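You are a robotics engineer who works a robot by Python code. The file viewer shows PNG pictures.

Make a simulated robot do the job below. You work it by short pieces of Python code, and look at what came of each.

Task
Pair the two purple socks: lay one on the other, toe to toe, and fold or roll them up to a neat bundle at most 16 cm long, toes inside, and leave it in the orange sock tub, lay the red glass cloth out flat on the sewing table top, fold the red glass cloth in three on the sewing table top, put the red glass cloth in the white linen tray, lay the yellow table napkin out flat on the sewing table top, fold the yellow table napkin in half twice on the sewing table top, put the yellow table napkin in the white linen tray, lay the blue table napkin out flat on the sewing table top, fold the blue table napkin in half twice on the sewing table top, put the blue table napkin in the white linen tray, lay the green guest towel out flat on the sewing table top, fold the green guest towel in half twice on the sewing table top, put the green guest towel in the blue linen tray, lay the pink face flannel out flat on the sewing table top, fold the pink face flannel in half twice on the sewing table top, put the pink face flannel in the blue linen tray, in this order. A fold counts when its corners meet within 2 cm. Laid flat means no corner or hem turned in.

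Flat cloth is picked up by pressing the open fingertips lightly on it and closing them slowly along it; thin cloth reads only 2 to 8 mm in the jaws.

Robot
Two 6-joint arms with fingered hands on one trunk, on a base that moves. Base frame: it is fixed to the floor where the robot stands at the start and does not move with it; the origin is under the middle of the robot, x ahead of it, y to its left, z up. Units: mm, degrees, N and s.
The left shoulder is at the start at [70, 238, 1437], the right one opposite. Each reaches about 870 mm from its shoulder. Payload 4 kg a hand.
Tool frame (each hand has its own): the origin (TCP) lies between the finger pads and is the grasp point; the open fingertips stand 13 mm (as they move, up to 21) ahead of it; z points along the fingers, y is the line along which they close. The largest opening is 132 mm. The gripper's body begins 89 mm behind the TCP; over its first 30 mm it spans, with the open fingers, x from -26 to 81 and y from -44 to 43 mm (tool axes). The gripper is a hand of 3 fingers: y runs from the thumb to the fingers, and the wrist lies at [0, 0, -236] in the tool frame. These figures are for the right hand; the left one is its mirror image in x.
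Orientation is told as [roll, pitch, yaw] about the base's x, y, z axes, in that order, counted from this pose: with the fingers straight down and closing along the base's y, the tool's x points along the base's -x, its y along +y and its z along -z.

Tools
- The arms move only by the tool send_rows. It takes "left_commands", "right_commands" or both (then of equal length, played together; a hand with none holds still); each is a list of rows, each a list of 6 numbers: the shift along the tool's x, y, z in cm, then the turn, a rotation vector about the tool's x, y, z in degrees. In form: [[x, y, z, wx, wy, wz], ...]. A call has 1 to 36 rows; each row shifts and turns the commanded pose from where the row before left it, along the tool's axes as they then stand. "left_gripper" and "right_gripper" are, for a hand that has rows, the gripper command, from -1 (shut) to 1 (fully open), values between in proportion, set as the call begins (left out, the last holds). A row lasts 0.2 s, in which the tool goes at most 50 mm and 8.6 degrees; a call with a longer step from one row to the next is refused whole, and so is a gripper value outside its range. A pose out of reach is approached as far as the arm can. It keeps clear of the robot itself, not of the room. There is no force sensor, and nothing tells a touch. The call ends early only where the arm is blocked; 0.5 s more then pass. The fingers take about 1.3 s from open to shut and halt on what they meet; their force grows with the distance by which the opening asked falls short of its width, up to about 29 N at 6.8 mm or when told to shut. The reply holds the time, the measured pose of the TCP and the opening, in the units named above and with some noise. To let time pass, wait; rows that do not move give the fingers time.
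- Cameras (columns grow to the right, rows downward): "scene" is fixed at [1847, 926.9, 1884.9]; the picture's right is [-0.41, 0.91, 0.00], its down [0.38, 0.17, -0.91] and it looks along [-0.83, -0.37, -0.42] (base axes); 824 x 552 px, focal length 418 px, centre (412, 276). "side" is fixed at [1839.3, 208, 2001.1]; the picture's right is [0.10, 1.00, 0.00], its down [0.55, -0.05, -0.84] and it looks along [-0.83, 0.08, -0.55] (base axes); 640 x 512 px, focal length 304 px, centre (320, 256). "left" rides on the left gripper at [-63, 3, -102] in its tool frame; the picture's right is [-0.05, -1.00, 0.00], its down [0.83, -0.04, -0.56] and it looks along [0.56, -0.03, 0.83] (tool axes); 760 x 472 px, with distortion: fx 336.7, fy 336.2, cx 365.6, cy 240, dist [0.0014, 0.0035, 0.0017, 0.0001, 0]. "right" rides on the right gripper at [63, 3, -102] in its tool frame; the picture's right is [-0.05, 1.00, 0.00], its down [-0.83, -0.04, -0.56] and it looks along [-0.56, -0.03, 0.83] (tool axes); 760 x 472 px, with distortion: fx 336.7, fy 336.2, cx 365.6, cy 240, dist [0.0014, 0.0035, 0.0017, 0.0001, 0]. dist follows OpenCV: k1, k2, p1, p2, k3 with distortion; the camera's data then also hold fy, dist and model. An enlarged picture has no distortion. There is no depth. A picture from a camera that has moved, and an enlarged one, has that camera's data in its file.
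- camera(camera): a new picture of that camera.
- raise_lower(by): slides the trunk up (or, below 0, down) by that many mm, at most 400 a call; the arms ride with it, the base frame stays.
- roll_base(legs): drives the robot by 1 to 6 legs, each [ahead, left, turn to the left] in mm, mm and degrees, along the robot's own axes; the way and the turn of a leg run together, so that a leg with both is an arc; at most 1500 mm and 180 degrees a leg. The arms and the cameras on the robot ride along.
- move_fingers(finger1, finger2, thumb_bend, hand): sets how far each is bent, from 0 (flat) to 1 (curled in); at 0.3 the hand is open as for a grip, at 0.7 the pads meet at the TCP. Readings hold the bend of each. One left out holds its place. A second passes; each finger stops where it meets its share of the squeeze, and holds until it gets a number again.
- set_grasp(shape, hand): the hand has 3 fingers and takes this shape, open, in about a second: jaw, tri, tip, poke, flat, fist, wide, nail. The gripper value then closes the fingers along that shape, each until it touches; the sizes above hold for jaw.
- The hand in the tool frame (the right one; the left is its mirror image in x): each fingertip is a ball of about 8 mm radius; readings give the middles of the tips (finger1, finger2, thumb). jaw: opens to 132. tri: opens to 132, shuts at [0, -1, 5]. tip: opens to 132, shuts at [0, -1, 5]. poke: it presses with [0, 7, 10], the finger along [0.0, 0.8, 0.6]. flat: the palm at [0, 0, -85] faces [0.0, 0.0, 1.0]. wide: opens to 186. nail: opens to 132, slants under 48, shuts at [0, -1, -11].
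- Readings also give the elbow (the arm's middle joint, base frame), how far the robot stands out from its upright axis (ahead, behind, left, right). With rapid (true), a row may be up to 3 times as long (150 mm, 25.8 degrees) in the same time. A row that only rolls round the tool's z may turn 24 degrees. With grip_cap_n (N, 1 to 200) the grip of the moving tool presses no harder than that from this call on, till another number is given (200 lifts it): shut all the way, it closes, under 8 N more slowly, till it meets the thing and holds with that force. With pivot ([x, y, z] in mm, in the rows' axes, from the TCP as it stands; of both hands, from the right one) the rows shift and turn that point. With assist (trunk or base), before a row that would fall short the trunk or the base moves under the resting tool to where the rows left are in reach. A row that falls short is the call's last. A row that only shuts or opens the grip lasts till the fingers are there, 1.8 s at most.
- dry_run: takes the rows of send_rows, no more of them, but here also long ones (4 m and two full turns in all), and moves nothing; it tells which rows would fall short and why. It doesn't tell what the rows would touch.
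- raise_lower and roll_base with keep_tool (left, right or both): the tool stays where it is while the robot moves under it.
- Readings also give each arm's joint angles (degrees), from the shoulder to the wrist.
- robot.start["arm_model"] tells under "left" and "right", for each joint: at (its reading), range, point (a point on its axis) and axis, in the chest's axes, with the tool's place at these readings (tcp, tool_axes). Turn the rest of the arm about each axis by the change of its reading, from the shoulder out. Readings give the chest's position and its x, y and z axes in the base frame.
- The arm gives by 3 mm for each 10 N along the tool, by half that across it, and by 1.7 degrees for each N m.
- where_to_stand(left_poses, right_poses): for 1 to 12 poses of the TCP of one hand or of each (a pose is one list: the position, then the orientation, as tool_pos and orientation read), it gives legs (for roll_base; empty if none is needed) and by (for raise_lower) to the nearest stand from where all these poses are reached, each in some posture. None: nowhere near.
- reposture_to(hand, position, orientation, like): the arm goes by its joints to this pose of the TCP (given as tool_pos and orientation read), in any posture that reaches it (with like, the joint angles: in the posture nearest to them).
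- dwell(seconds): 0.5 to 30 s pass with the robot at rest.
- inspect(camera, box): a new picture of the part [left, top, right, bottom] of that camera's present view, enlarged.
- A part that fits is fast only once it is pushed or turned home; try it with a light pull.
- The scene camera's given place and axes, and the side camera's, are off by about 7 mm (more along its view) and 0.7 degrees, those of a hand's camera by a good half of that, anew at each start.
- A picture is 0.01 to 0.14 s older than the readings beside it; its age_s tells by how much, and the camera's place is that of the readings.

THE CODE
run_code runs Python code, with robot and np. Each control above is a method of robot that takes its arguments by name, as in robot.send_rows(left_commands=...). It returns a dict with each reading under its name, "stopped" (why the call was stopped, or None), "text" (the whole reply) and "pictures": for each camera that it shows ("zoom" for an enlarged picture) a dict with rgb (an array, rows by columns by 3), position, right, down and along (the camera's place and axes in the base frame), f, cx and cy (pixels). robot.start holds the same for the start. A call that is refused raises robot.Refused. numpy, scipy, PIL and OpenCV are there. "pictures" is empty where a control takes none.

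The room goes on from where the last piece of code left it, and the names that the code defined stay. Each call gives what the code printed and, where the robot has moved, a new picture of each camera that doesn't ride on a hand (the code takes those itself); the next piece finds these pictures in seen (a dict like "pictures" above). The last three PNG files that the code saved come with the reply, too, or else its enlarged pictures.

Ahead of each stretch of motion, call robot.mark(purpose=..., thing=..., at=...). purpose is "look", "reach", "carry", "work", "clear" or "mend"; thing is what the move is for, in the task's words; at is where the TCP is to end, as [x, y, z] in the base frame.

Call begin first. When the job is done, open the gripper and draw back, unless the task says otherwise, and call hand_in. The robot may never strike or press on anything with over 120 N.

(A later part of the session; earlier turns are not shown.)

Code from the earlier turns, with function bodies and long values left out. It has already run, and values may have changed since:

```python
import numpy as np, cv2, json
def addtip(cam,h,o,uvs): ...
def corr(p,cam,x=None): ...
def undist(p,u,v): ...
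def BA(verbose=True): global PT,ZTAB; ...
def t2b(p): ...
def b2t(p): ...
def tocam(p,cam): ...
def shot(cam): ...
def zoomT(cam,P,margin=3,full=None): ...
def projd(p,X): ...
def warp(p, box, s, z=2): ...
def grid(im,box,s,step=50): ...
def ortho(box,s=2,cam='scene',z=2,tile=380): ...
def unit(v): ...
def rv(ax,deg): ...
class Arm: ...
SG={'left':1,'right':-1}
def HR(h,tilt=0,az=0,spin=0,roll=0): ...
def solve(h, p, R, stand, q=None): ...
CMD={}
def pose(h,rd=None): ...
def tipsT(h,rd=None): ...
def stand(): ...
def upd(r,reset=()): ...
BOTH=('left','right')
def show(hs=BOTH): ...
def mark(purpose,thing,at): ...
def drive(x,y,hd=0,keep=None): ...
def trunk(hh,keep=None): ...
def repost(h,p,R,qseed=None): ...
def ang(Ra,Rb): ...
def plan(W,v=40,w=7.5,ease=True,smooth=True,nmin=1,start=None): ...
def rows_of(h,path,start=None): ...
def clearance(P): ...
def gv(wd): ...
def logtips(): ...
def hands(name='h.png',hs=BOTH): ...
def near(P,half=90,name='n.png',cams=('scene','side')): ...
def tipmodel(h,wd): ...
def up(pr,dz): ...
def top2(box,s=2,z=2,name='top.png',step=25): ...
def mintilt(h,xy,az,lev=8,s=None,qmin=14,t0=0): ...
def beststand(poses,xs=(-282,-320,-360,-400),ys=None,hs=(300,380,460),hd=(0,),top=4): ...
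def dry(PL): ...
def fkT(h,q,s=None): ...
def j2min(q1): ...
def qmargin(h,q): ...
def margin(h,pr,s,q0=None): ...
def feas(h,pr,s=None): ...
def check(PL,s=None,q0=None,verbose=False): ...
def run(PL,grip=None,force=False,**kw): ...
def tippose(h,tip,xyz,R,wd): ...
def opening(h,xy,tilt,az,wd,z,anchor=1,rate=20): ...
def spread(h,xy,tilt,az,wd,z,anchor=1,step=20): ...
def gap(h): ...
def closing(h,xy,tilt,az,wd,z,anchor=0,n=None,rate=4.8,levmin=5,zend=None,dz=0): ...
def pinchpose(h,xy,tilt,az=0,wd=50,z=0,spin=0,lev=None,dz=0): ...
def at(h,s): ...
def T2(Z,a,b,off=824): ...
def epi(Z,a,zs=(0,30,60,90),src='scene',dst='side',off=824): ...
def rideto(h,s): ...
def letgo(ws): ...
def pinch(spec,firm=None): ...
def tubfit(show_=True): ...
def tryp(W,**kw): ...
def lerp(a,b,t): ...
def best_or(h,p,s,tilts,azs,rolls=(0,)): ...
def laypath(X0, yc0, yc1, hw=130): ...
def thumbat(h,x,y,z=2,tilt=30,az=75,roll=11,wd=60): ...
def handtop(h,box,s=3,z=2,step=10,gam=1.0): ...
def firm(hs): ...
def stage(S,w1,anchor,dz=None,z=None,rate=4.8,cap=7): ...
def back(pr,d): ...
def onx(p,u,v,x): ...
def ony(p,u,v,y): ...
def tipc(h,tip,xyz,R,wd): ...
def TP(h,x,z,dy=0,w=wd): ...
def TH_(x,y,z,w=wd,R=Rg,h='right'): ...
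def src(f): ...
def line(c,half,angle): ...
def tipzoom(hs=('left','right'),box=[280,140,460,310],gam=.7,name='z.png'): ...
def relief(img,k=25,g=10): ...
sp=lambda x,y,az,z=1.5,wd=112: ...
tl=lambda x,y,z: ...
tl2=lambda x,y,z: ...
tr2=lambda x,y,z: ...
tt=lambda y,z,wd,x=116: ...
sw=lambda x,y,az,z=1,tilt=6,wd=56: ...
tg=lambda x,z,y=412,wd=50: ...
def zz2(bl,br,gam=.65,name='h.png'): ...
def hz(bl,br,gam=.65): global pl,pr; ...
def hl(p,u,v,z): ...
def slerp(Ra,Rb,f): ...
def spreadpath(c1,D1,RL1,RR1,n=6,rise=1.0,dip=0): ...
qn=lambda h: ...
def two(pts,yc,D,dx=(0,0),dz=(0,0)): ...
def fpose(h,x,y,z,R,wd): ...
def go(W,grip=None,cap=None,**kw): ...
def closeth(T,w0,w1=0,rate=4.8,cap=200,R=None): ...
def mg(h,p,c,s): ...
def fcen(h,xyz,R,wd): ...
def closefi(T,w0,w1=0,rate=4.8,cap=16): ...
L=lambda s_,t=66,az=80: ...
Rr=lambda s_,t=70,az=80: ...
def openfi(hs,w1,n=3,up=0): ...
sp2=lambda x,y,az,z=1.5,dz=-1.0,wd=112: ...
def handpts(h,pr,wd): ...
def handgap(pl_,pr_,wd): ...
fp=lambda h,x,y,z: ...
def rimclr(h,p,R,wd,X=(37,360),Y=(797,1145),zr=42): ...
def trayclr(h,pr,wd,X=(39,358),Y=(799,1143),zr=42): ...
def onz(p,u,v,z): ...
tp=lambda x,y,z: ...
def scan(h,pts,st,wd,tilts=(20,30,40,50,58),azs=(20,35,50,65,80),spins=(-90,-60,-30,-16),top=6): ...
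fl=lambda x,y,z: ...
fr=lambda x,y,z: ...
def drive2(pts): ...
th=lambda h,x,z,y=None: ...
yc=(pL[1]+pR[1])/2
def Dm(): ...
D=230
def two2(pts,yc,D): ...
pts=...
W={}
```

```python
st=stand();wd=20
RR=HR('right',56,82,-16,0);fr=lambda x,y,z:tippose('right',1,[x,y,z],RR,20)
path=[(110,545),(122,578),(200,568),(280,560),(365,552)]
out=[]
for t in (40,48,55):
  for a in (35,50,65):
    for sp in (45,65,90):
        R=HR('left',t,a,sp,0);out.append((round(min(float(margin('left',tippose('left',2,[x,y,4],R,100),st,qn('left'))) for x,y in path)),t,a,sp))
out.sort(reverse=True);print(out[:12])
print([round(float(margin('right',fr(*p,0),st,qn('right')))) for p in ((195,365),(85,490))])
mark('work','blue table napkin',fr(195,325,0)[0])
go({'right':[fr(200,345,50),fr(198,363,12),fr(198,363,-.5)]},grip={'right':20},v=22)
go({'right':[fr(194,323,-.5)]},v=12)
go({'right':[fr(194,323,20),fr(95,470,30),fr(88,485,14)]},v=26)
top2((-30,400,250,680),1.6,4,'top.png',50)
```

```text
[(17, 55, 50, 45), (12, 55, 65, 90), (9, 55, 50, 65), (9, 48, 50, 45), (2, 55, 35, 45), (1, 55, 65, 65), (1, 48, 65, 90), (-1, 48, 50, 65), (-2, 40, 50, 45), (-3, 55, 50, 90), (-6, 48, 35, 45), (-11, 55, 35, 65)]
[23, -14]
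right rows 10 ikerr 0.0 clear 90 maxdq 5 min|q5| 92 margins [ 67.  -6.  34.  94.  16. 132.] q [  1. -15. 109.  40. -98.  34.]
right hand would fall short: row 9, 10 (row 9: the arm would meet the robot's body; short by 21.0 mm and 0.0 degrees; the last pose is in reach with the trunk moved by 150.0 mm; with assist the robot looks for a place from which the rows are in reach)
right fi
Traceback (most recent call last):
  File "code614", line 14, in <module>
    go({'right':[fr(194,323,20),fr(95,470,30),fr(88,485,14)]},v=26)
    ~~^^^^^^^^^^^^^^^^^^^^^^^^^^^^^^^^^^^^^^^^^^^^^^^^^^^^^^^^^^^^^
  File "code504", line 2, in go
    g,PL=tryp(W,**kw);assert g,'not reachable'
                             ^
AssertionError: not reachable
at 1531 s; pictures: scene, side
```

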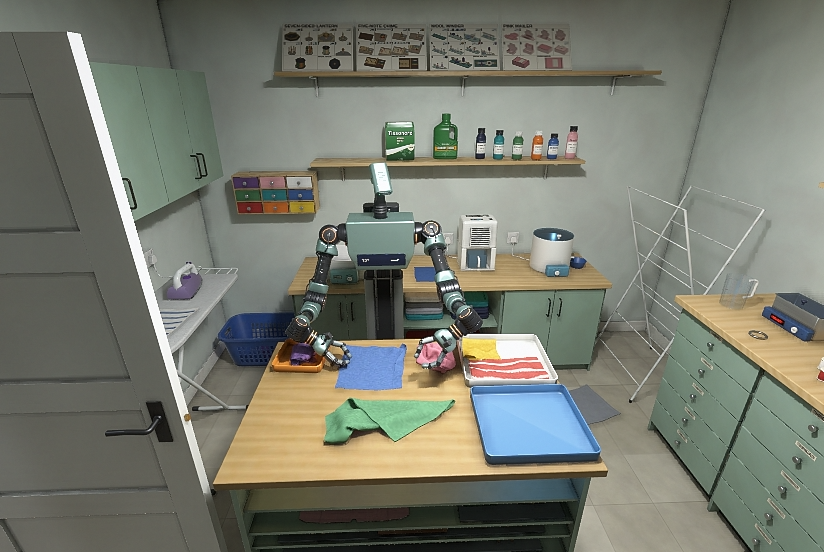

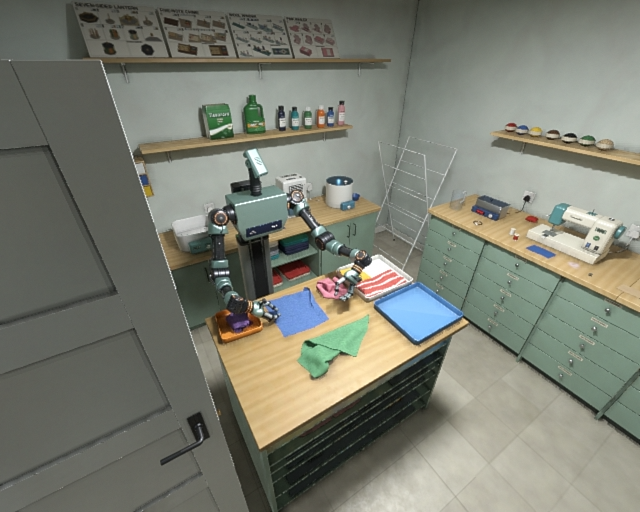

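```python
top2((-30,400,250,680),1.6,4,'top.png',50)
for p in ((95,470),(110,480),(130,480),(110,450)):
    print(p,scan('right',[(p[0],p[1],0)],st,20,tilts=(56,62,68),azs=(82,90,98,106),spins=(-16,),top=3))
```

```text
(95, 470) [(13, 68, 98, -16), (13, 68, 90, -16), (10, 68, 82, -16)]
(110, 480) [(11, 68, 98, -16), (10, 68, 90, -16), (9, 68, 106, -16)]
(130, 480) [(12, 68, 98, -16), (10, 68, 106, -16), (10, 68, 90, -16)]
(110, 450) [(16, 62, 90, -16), (15, 68, 82, -16), (14, 68, 98, -16)]
at 1531 s; pictures: top.png
```

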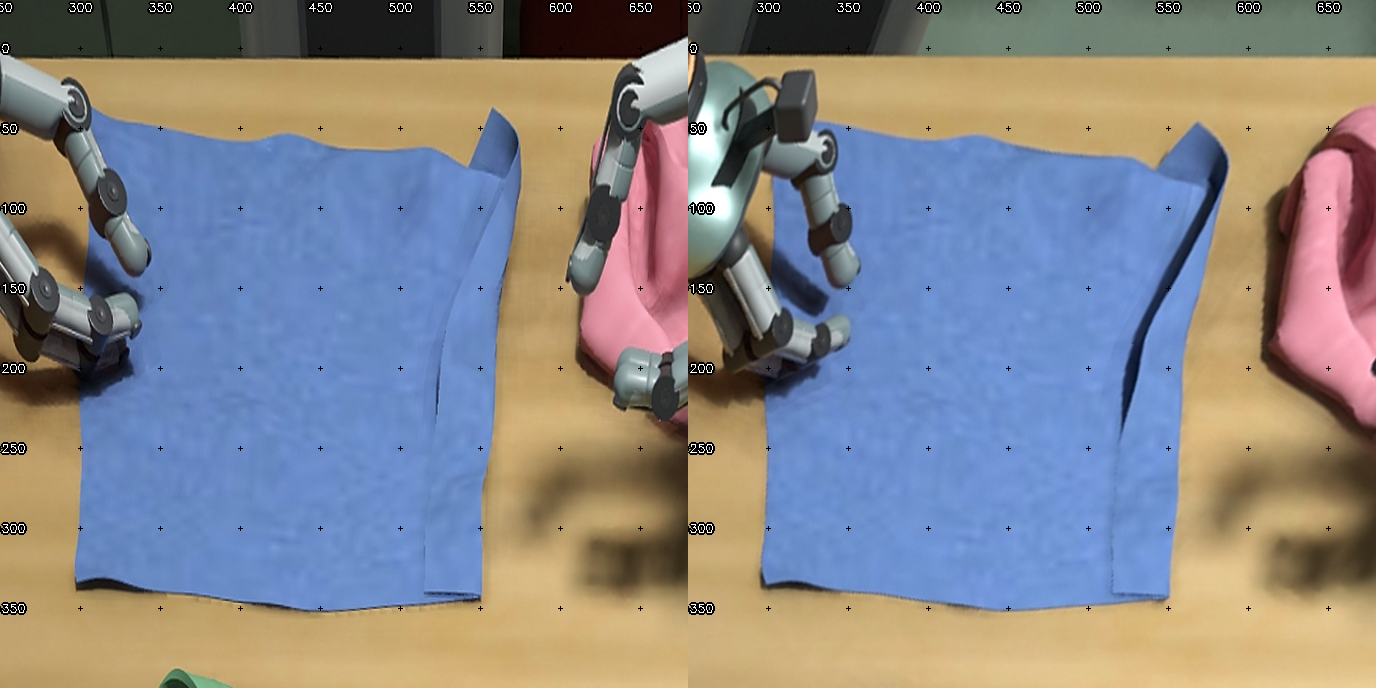

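```python
RR=HR('right',66,94,-16,0)
Rt=HR('left',55,50,45,0);wd=100
tp=lambda x,y,z:tippose('left',2,[x,y,z],Rt,100)
R0=CMD['right'][1];p0=CMD['right'][0]
go({'right':[(p0+[0,0,20],R0),fr(130,440,35),fr(108,468,14),fr(108,468,-.5)],
    'left':[(CMD['left'][0]+[-60,-10,25],slerp(CMD['left'][1],Rt,.4)),tp(120,555,70),tp(100,538,35),tp(100,538,7)]},grip={'left':100},v=26)
go({'left':[tp(88,565,5),tp(76,584,4),tp(110,586,4),tp(160,582,4),tp(205,576,4)]},v=12)
top2((-30,400,250,680),1.6,4,'top.png',50);P=hands('h.png');print(tipsT('left')[2].round(1))
```

```text
[200.7 573.6  14.9]
at 1540 s; pictures: scene, side, top.png, h.png
```

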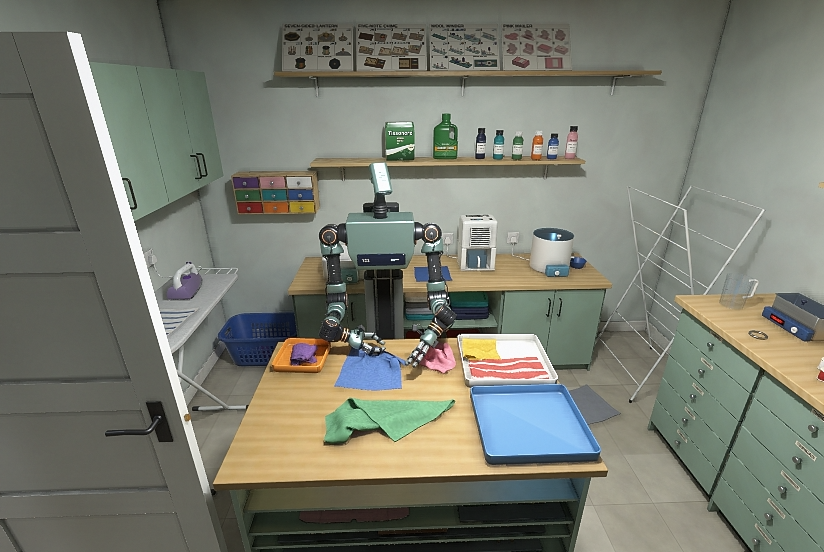

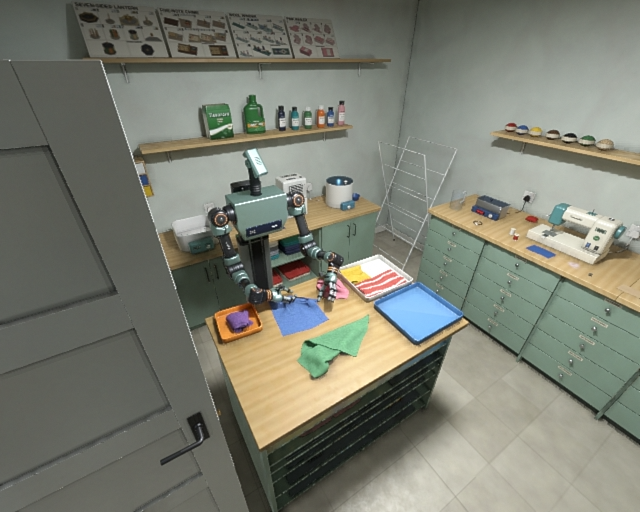

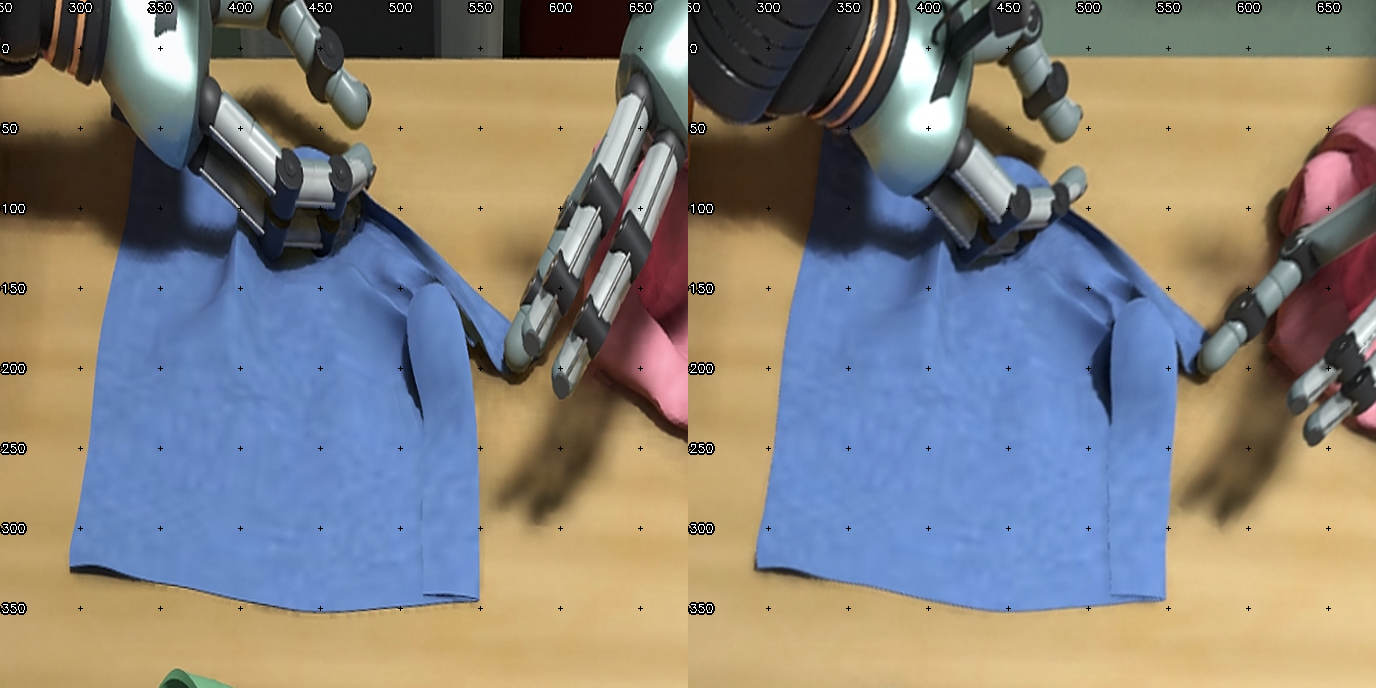

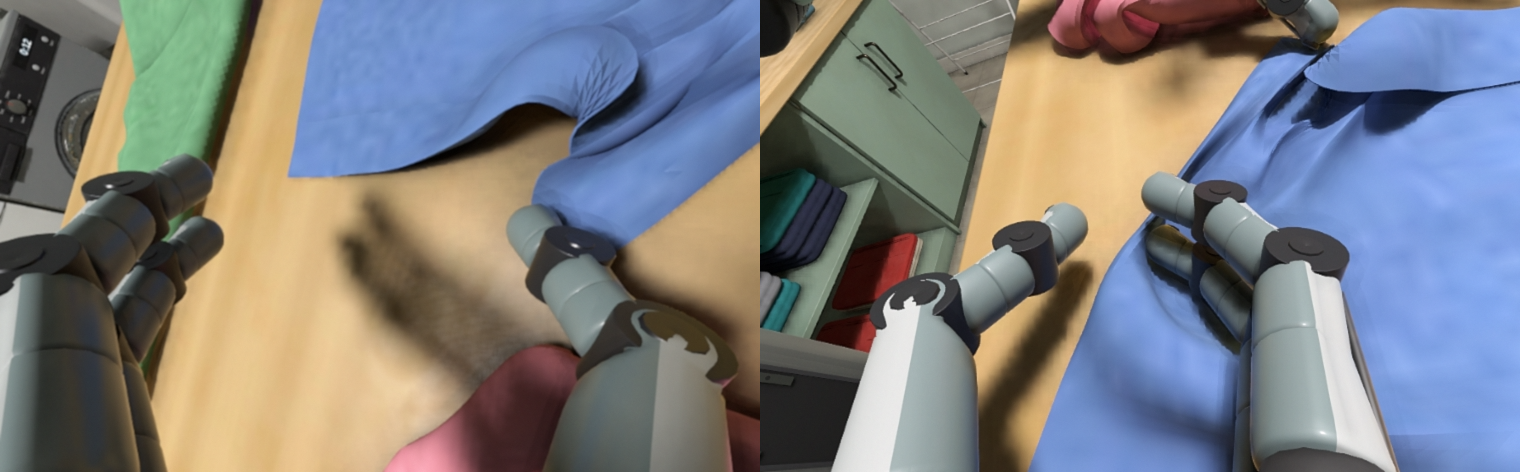

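```python
mark('mend','blue table napkin',tp(66,594,4)[0])
go({'left':[tp(160,590,4),tp(110,600,4),tp(66,596,4)]},v=14)
go({'left':[tp(66,596,22),tp(120,575,60)]},v=20)
top2((-30,400,250,680),1.6,4,'top.png',50);P=hands('h.png');Z=near([[200,540,10]],120,'n.png')
```

```text
at 1545 s; pictures: scene, side, top.png, h.png, n.png
```

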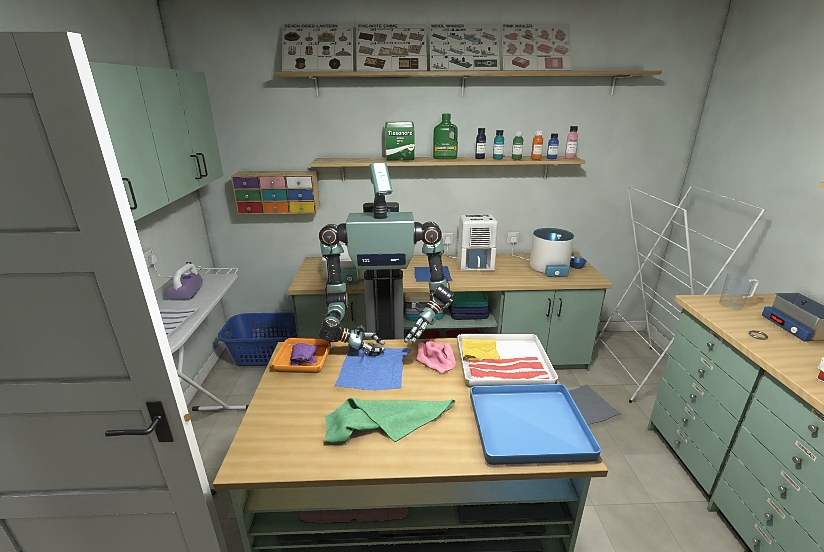

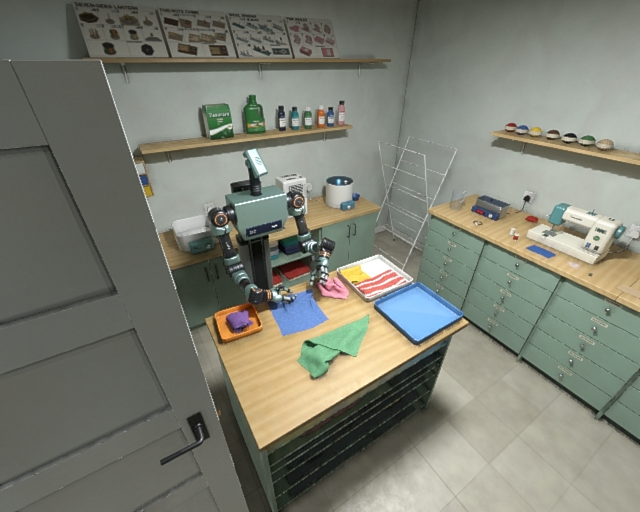

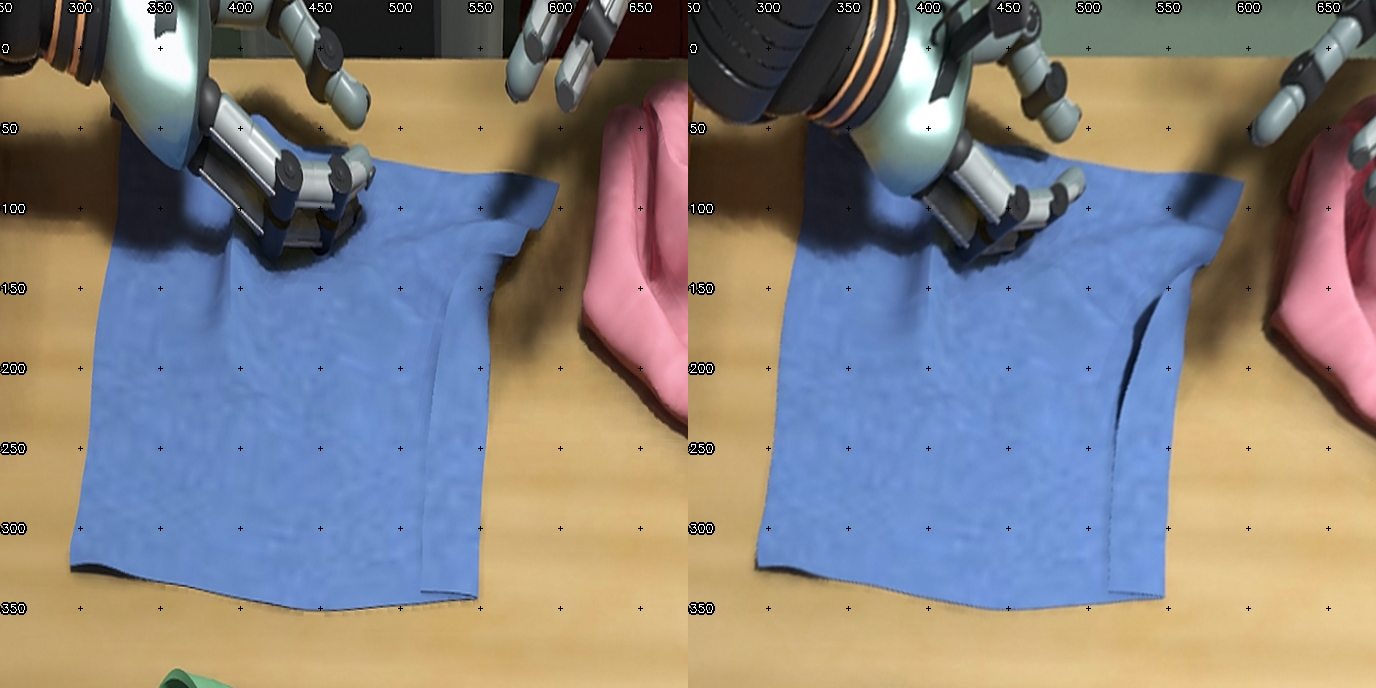

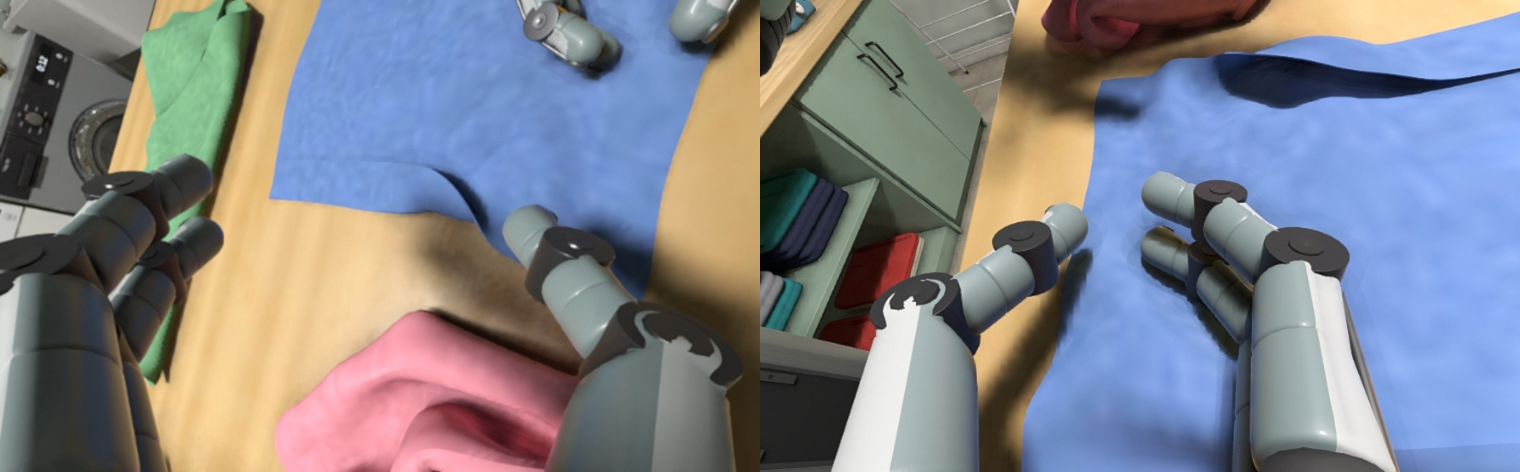

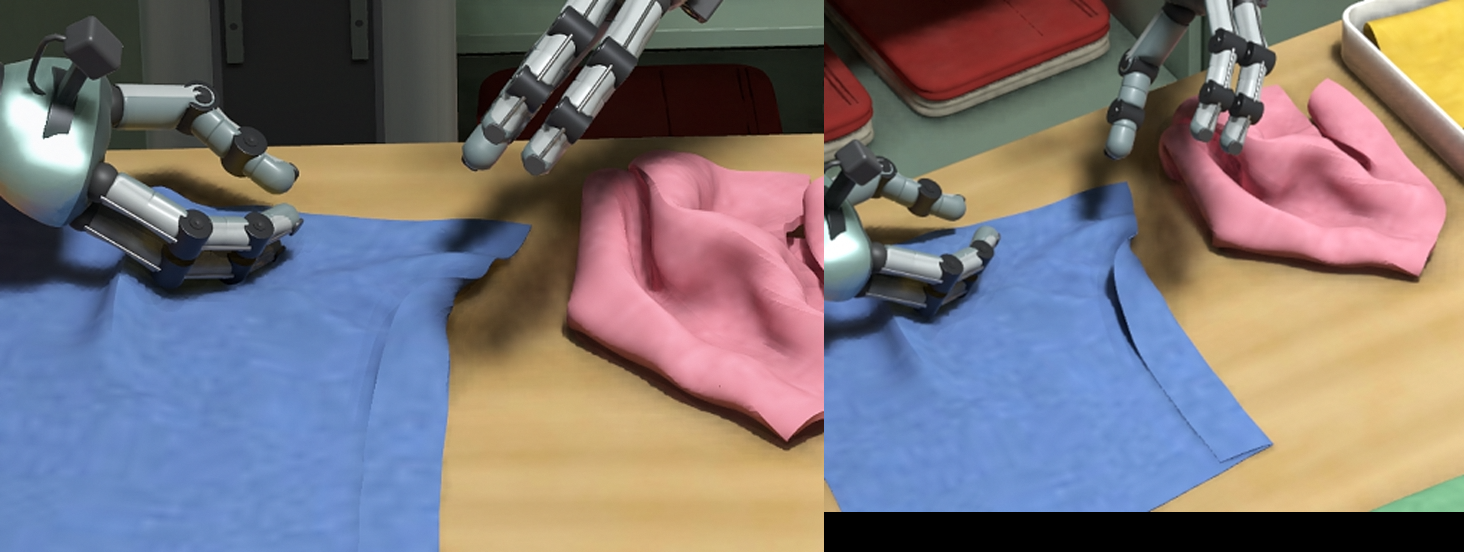

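```python
mark('work','blue table napkin',tp(230,585,9)[0])
p0,R0=CMD['right'];RR=HR('right',56,82,-16,0)
go({'right':[(p0+[0,0,22],R0),fr(235,410,35),fr(245,410,12),fr(245,410,-.5)],'left':[tp(140,540,55),tp(160,515,40),tp(165,508,22),tp(166,508,9)]},v=24)
go({'left':[tp(172,545,8.5),tp(184,592,8.5),tp(190,598,35),tp(205,510,45),tp(210,503,9),tp(216,540,8.5),tp(228,588,8.5)]},v=18)
top2((-30,400,250,680),1.6,4,'top.png',50);Z=near([[250,540,10]],110,'n.png');P=hands('h.png');print(tipsT('left')[2].round(1))
```

```text
[225.6 587.7  16.9]
at 1552 s; pictures: scene, side, top.png, n.png, h.png
```

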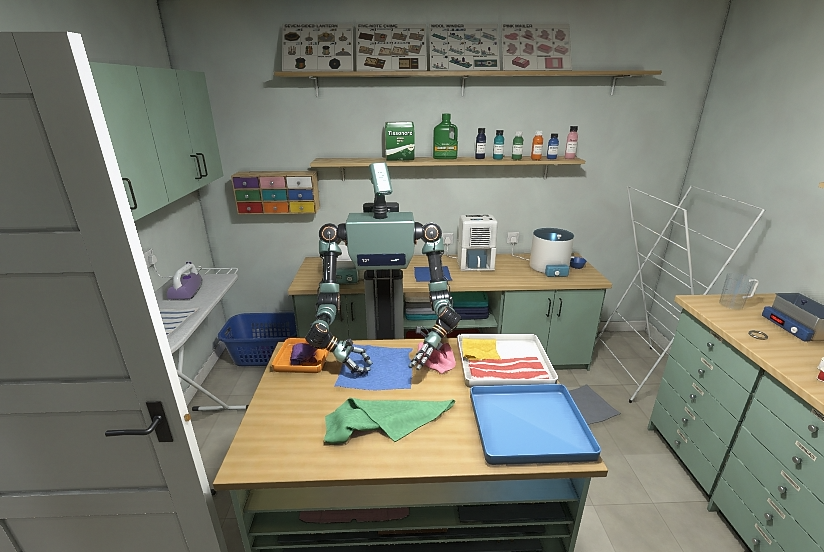

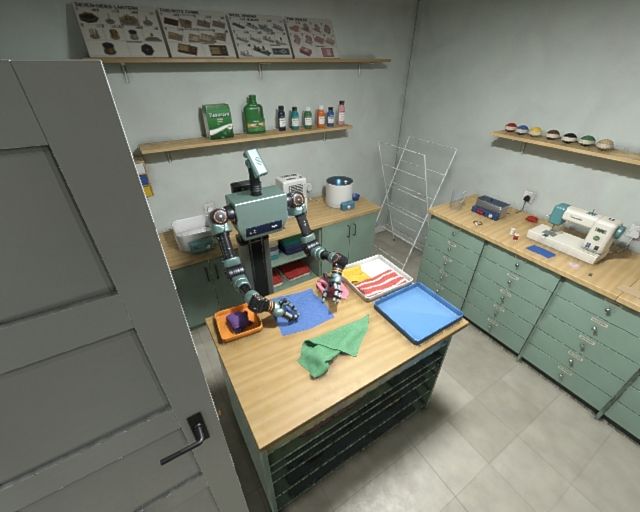

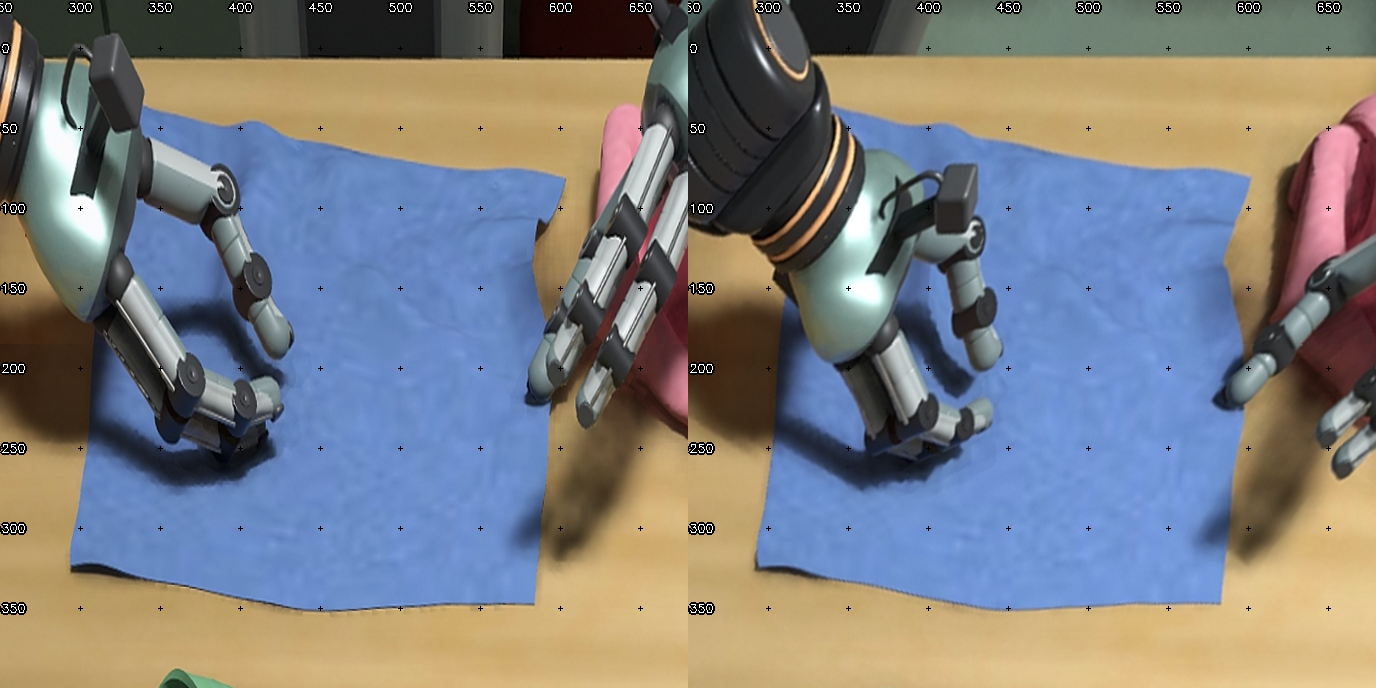

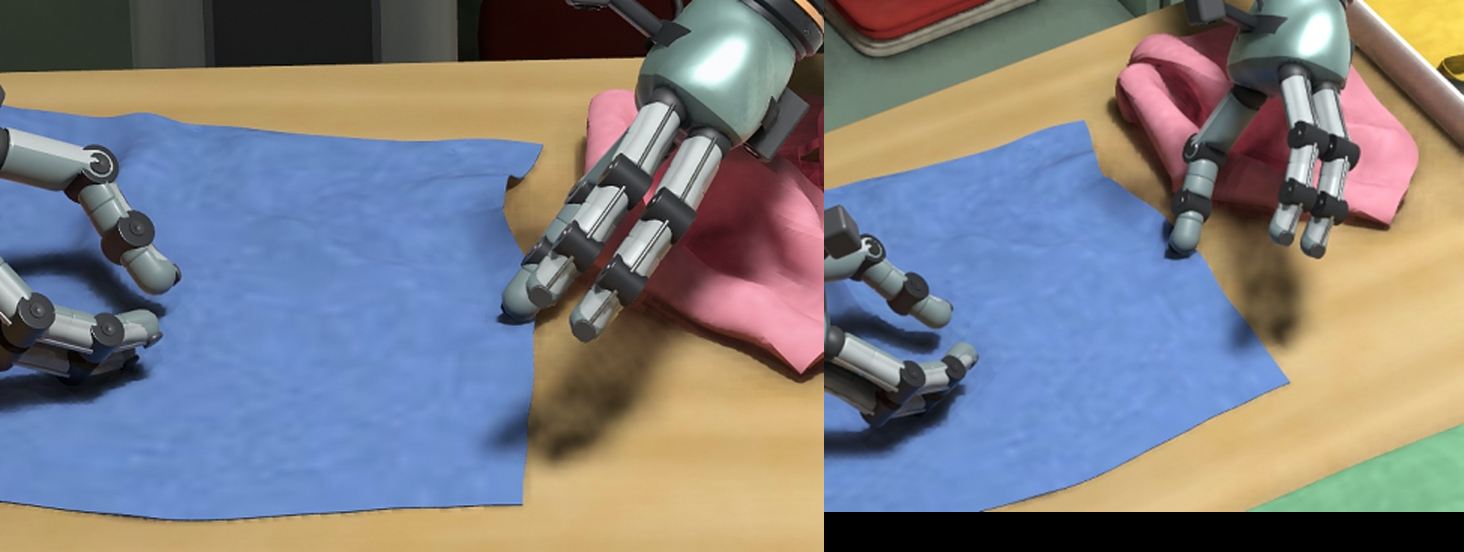

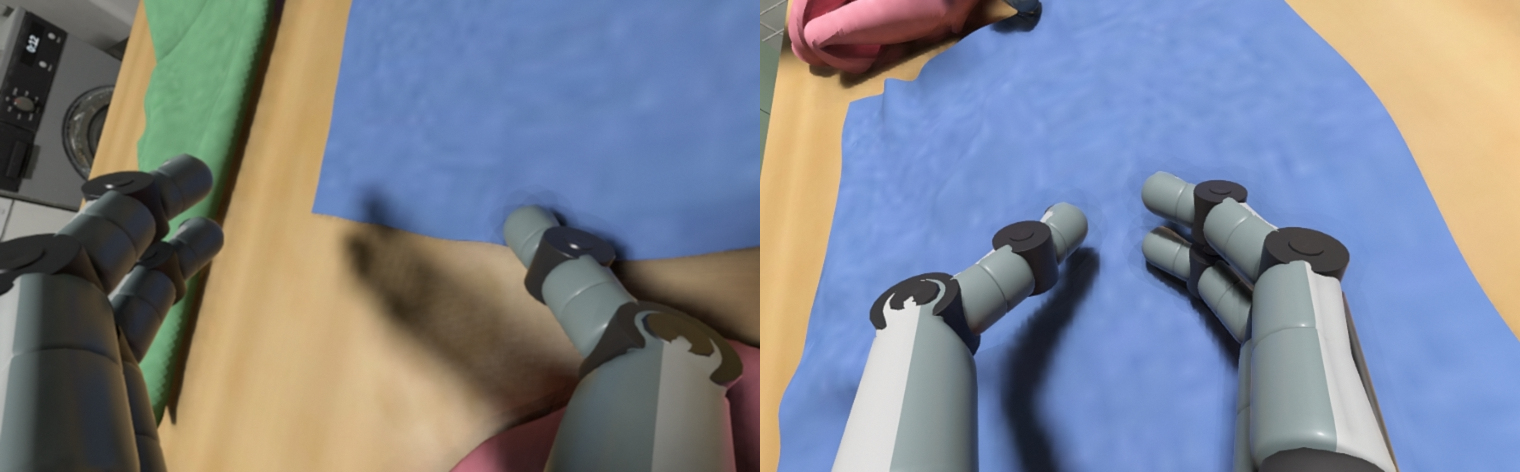

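```python
RL=HR('left',56,82,-16,0);RR=HR('right',56,82,-16,0)
fl=lambda x,y,z:tippose('left',1,[x,y,z],RL,20)
mark('reach','blue table napkin',fl(100,575,0)[0])
go({'right':[fr(245,410,25),fr(150,350,55),fr(100,335,60)],'left':[tp(226,590,40),(tp(200,590,75)[0],slerp(Rt,RL,.5)),fl(130,585,65)]},grip={'left':20},v=26)
upd(robot.dwell(seconds=.6),BOTH)
top2((-30,400,250,680),1.6,3,'top.png',50);P=hands('h.png')
```

```text
at 1555 s; pictures: scene, side, top.png, h.png
```

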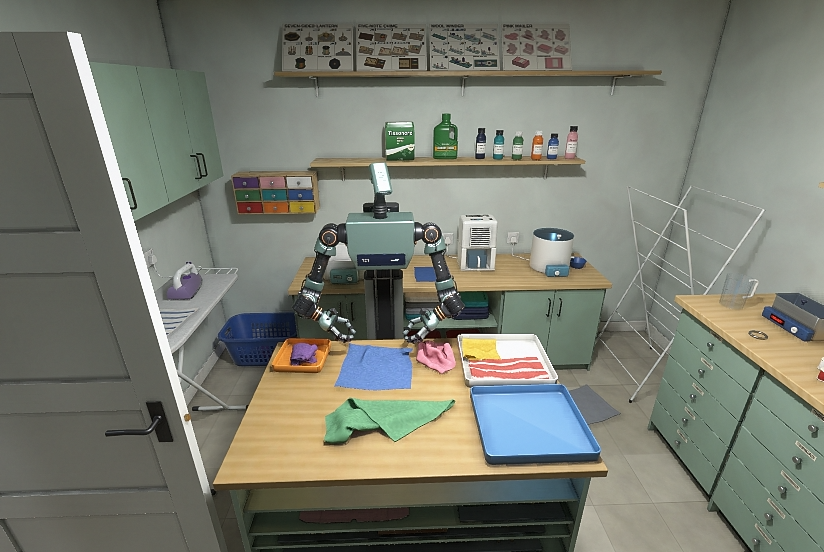

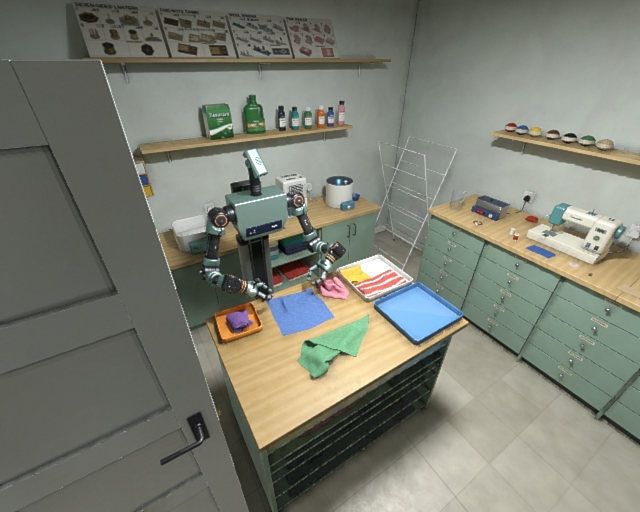

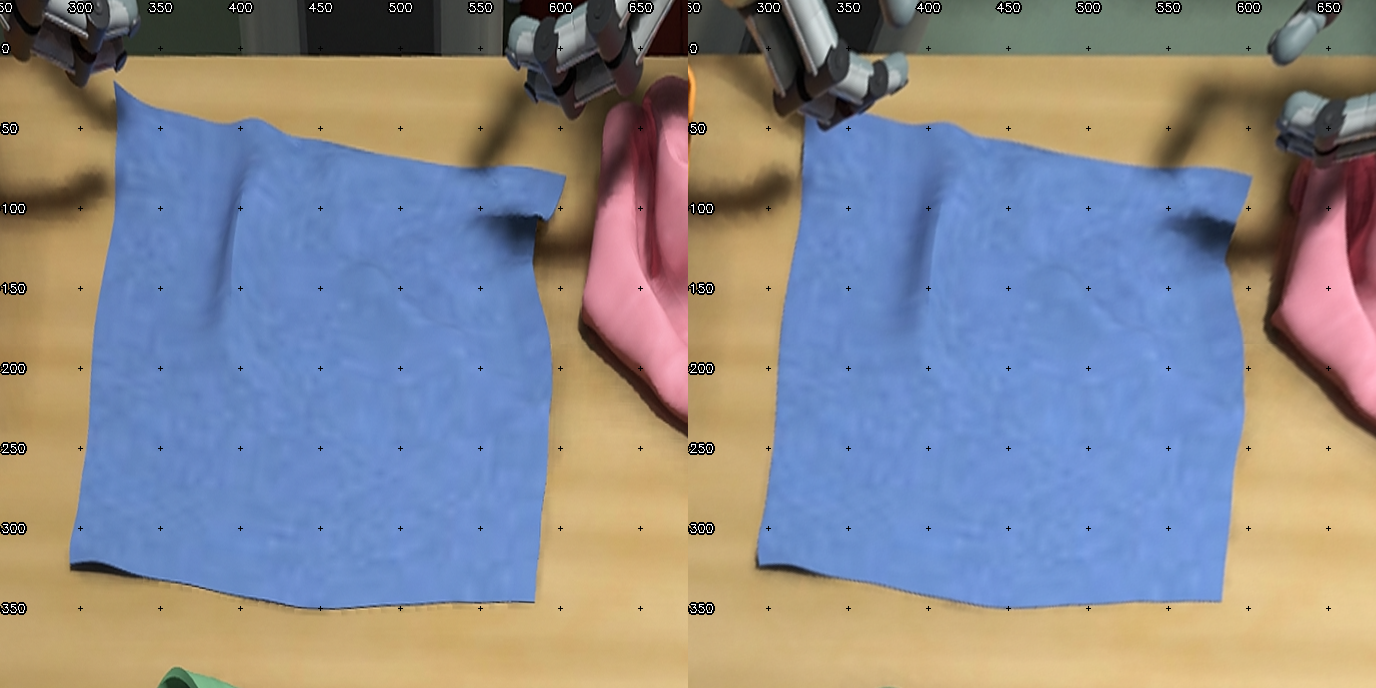

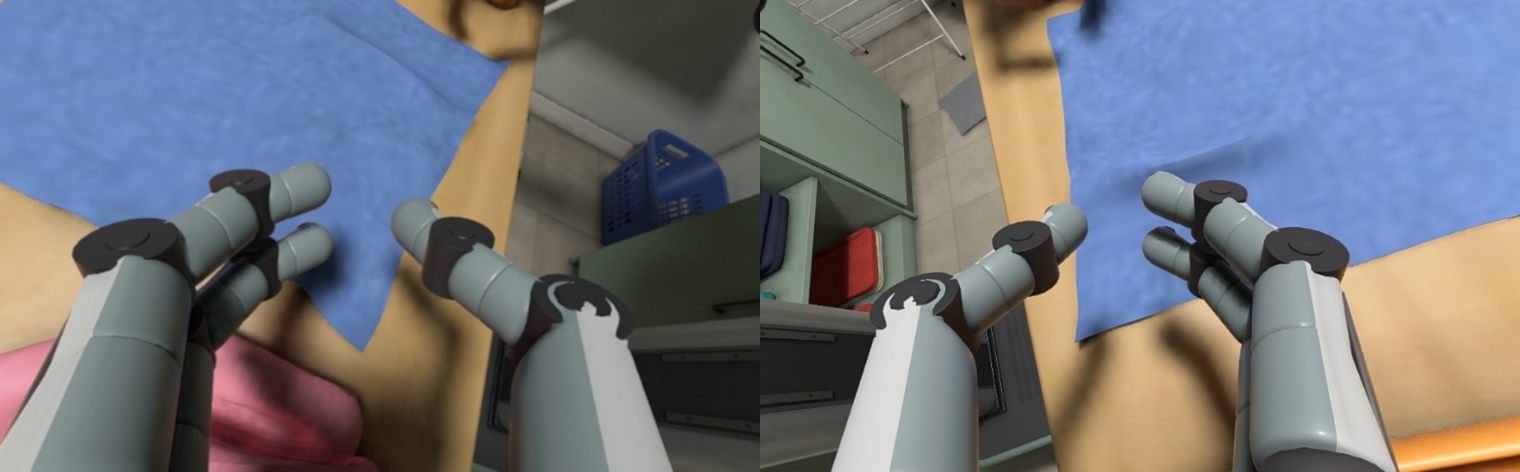

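```python
mark('work','blue table napkin',fl(26,576,0)[0])
go({'right':[fr(66,345,20),fr(64,345,-.5)],'left':[fl(94,582,25),fl(92,582,-.5)]},v=18)
go({'right':[fr(56,336,-.5),fr(46,328,-.5)],'left':[fl(58,579,-.5),fl(26,575,-.5)]},v=14)
go({'right':[fr(46,328,16),fr(60,322,45)],'left':[fl(26,575,16),fl(60,580,45)]},v=18)
upd(robot.dwell(seconds=1.2),BOTH)
top2((-30,400,250,680),1.6,3,'top.png',50);Z=near([[160,450,10]],150,'n.png')
```

```text
at 1562 s; pictures: scene, side, top.png, n.png
```

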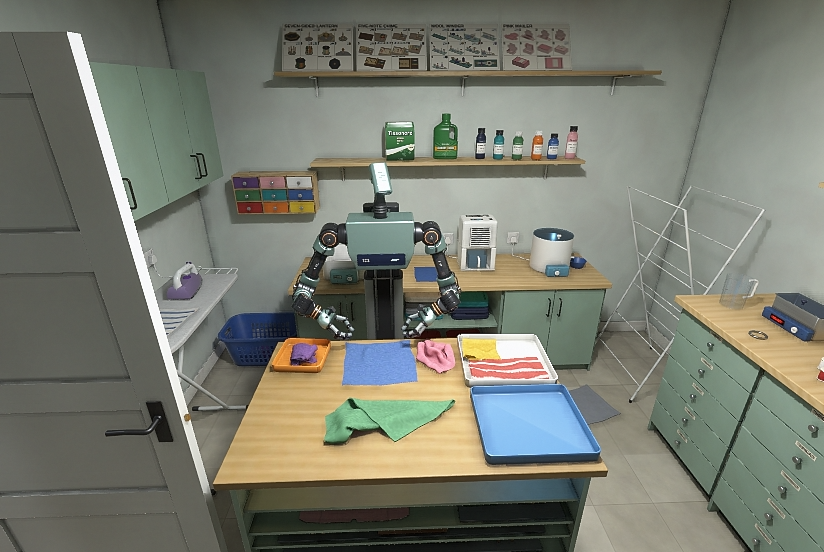

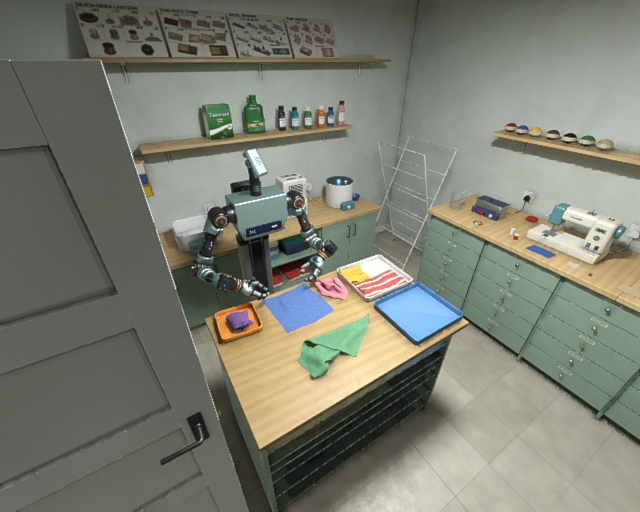

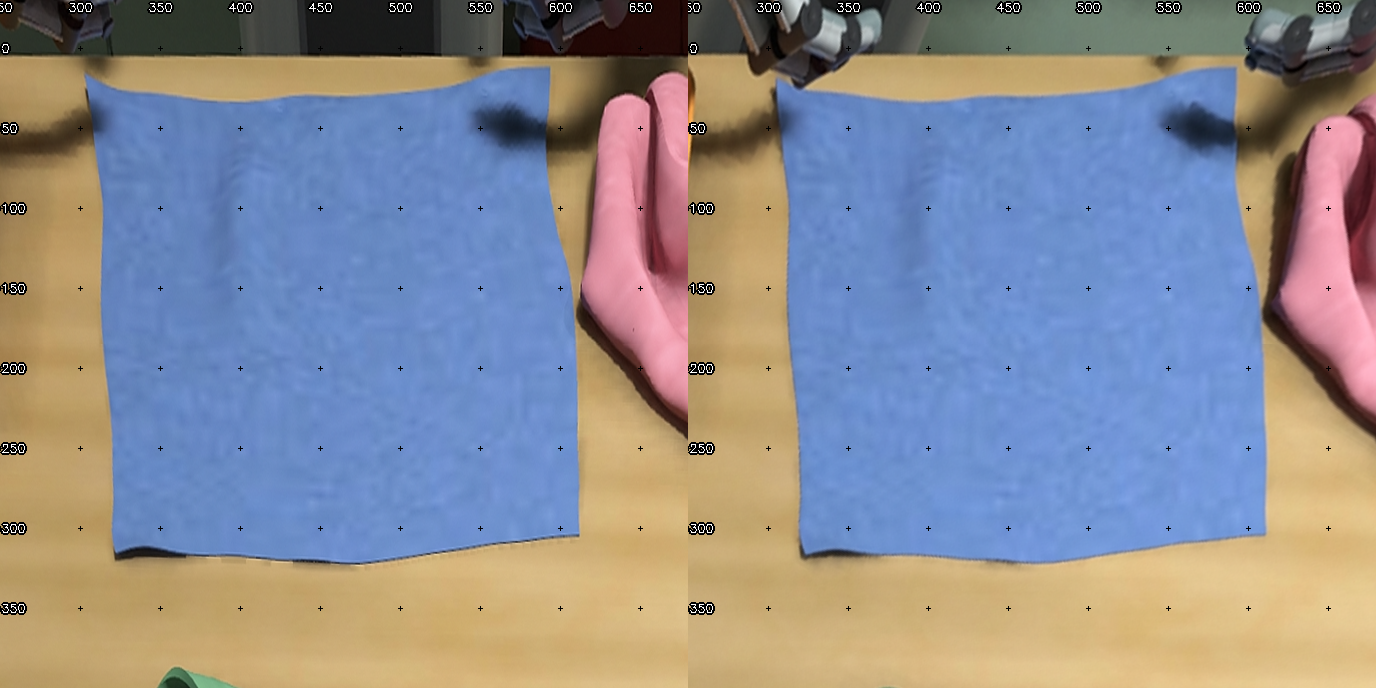

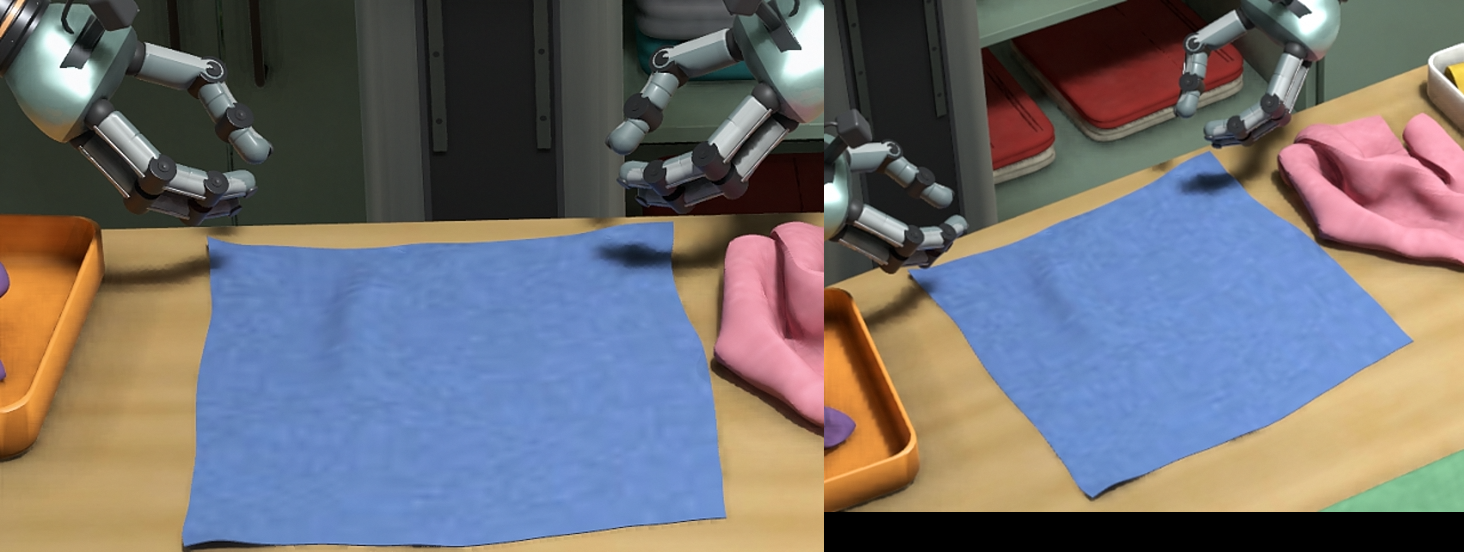

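```python
for bx in (-360,-385,-410):
    s=(bx,455,0,403)
    print(bx,[min(mg(h,(x,447+SG[h]*128,z),c,s) for h in BOTH) for x,z,c in ((-55,40,(60,76,62,8)),(-40,-5,(60,76,62,8)),(-12,4,(60,76,62,8)),(60,125,(60,78,10,4)),(150,120,(60,78,-30,0)),(245,24,(58,77,-78,0)))])
mark('work','blue table napkin',fl(15,564,0)[0])
go({'right':[fr(76,330,14),fr(76,330,-.5)],'left':[fl(66,570,14),fl(66,570,-.5)]},v=16)
go({'right':[fr(17,324,-.5)],'left':[fl(17,564,-.5)]},v=12)
go({'right':[fr(17,324,16),fr(0,322,45)],'left':[fl(17,564,16),fl(0,566,45)]},v=18)
top2((-30,400,250,680),1.6,3,'top.png',50);P=hands('h.png')
```

```text
-360 [7, 13, 14, 12, 24, 26]
-385 [9, 14, 16, 15, 23, 28]
-410 [11, 16, 18, 18, 23, 22]
at 1568 s; pictures: scene, side, top.png, h.png
```

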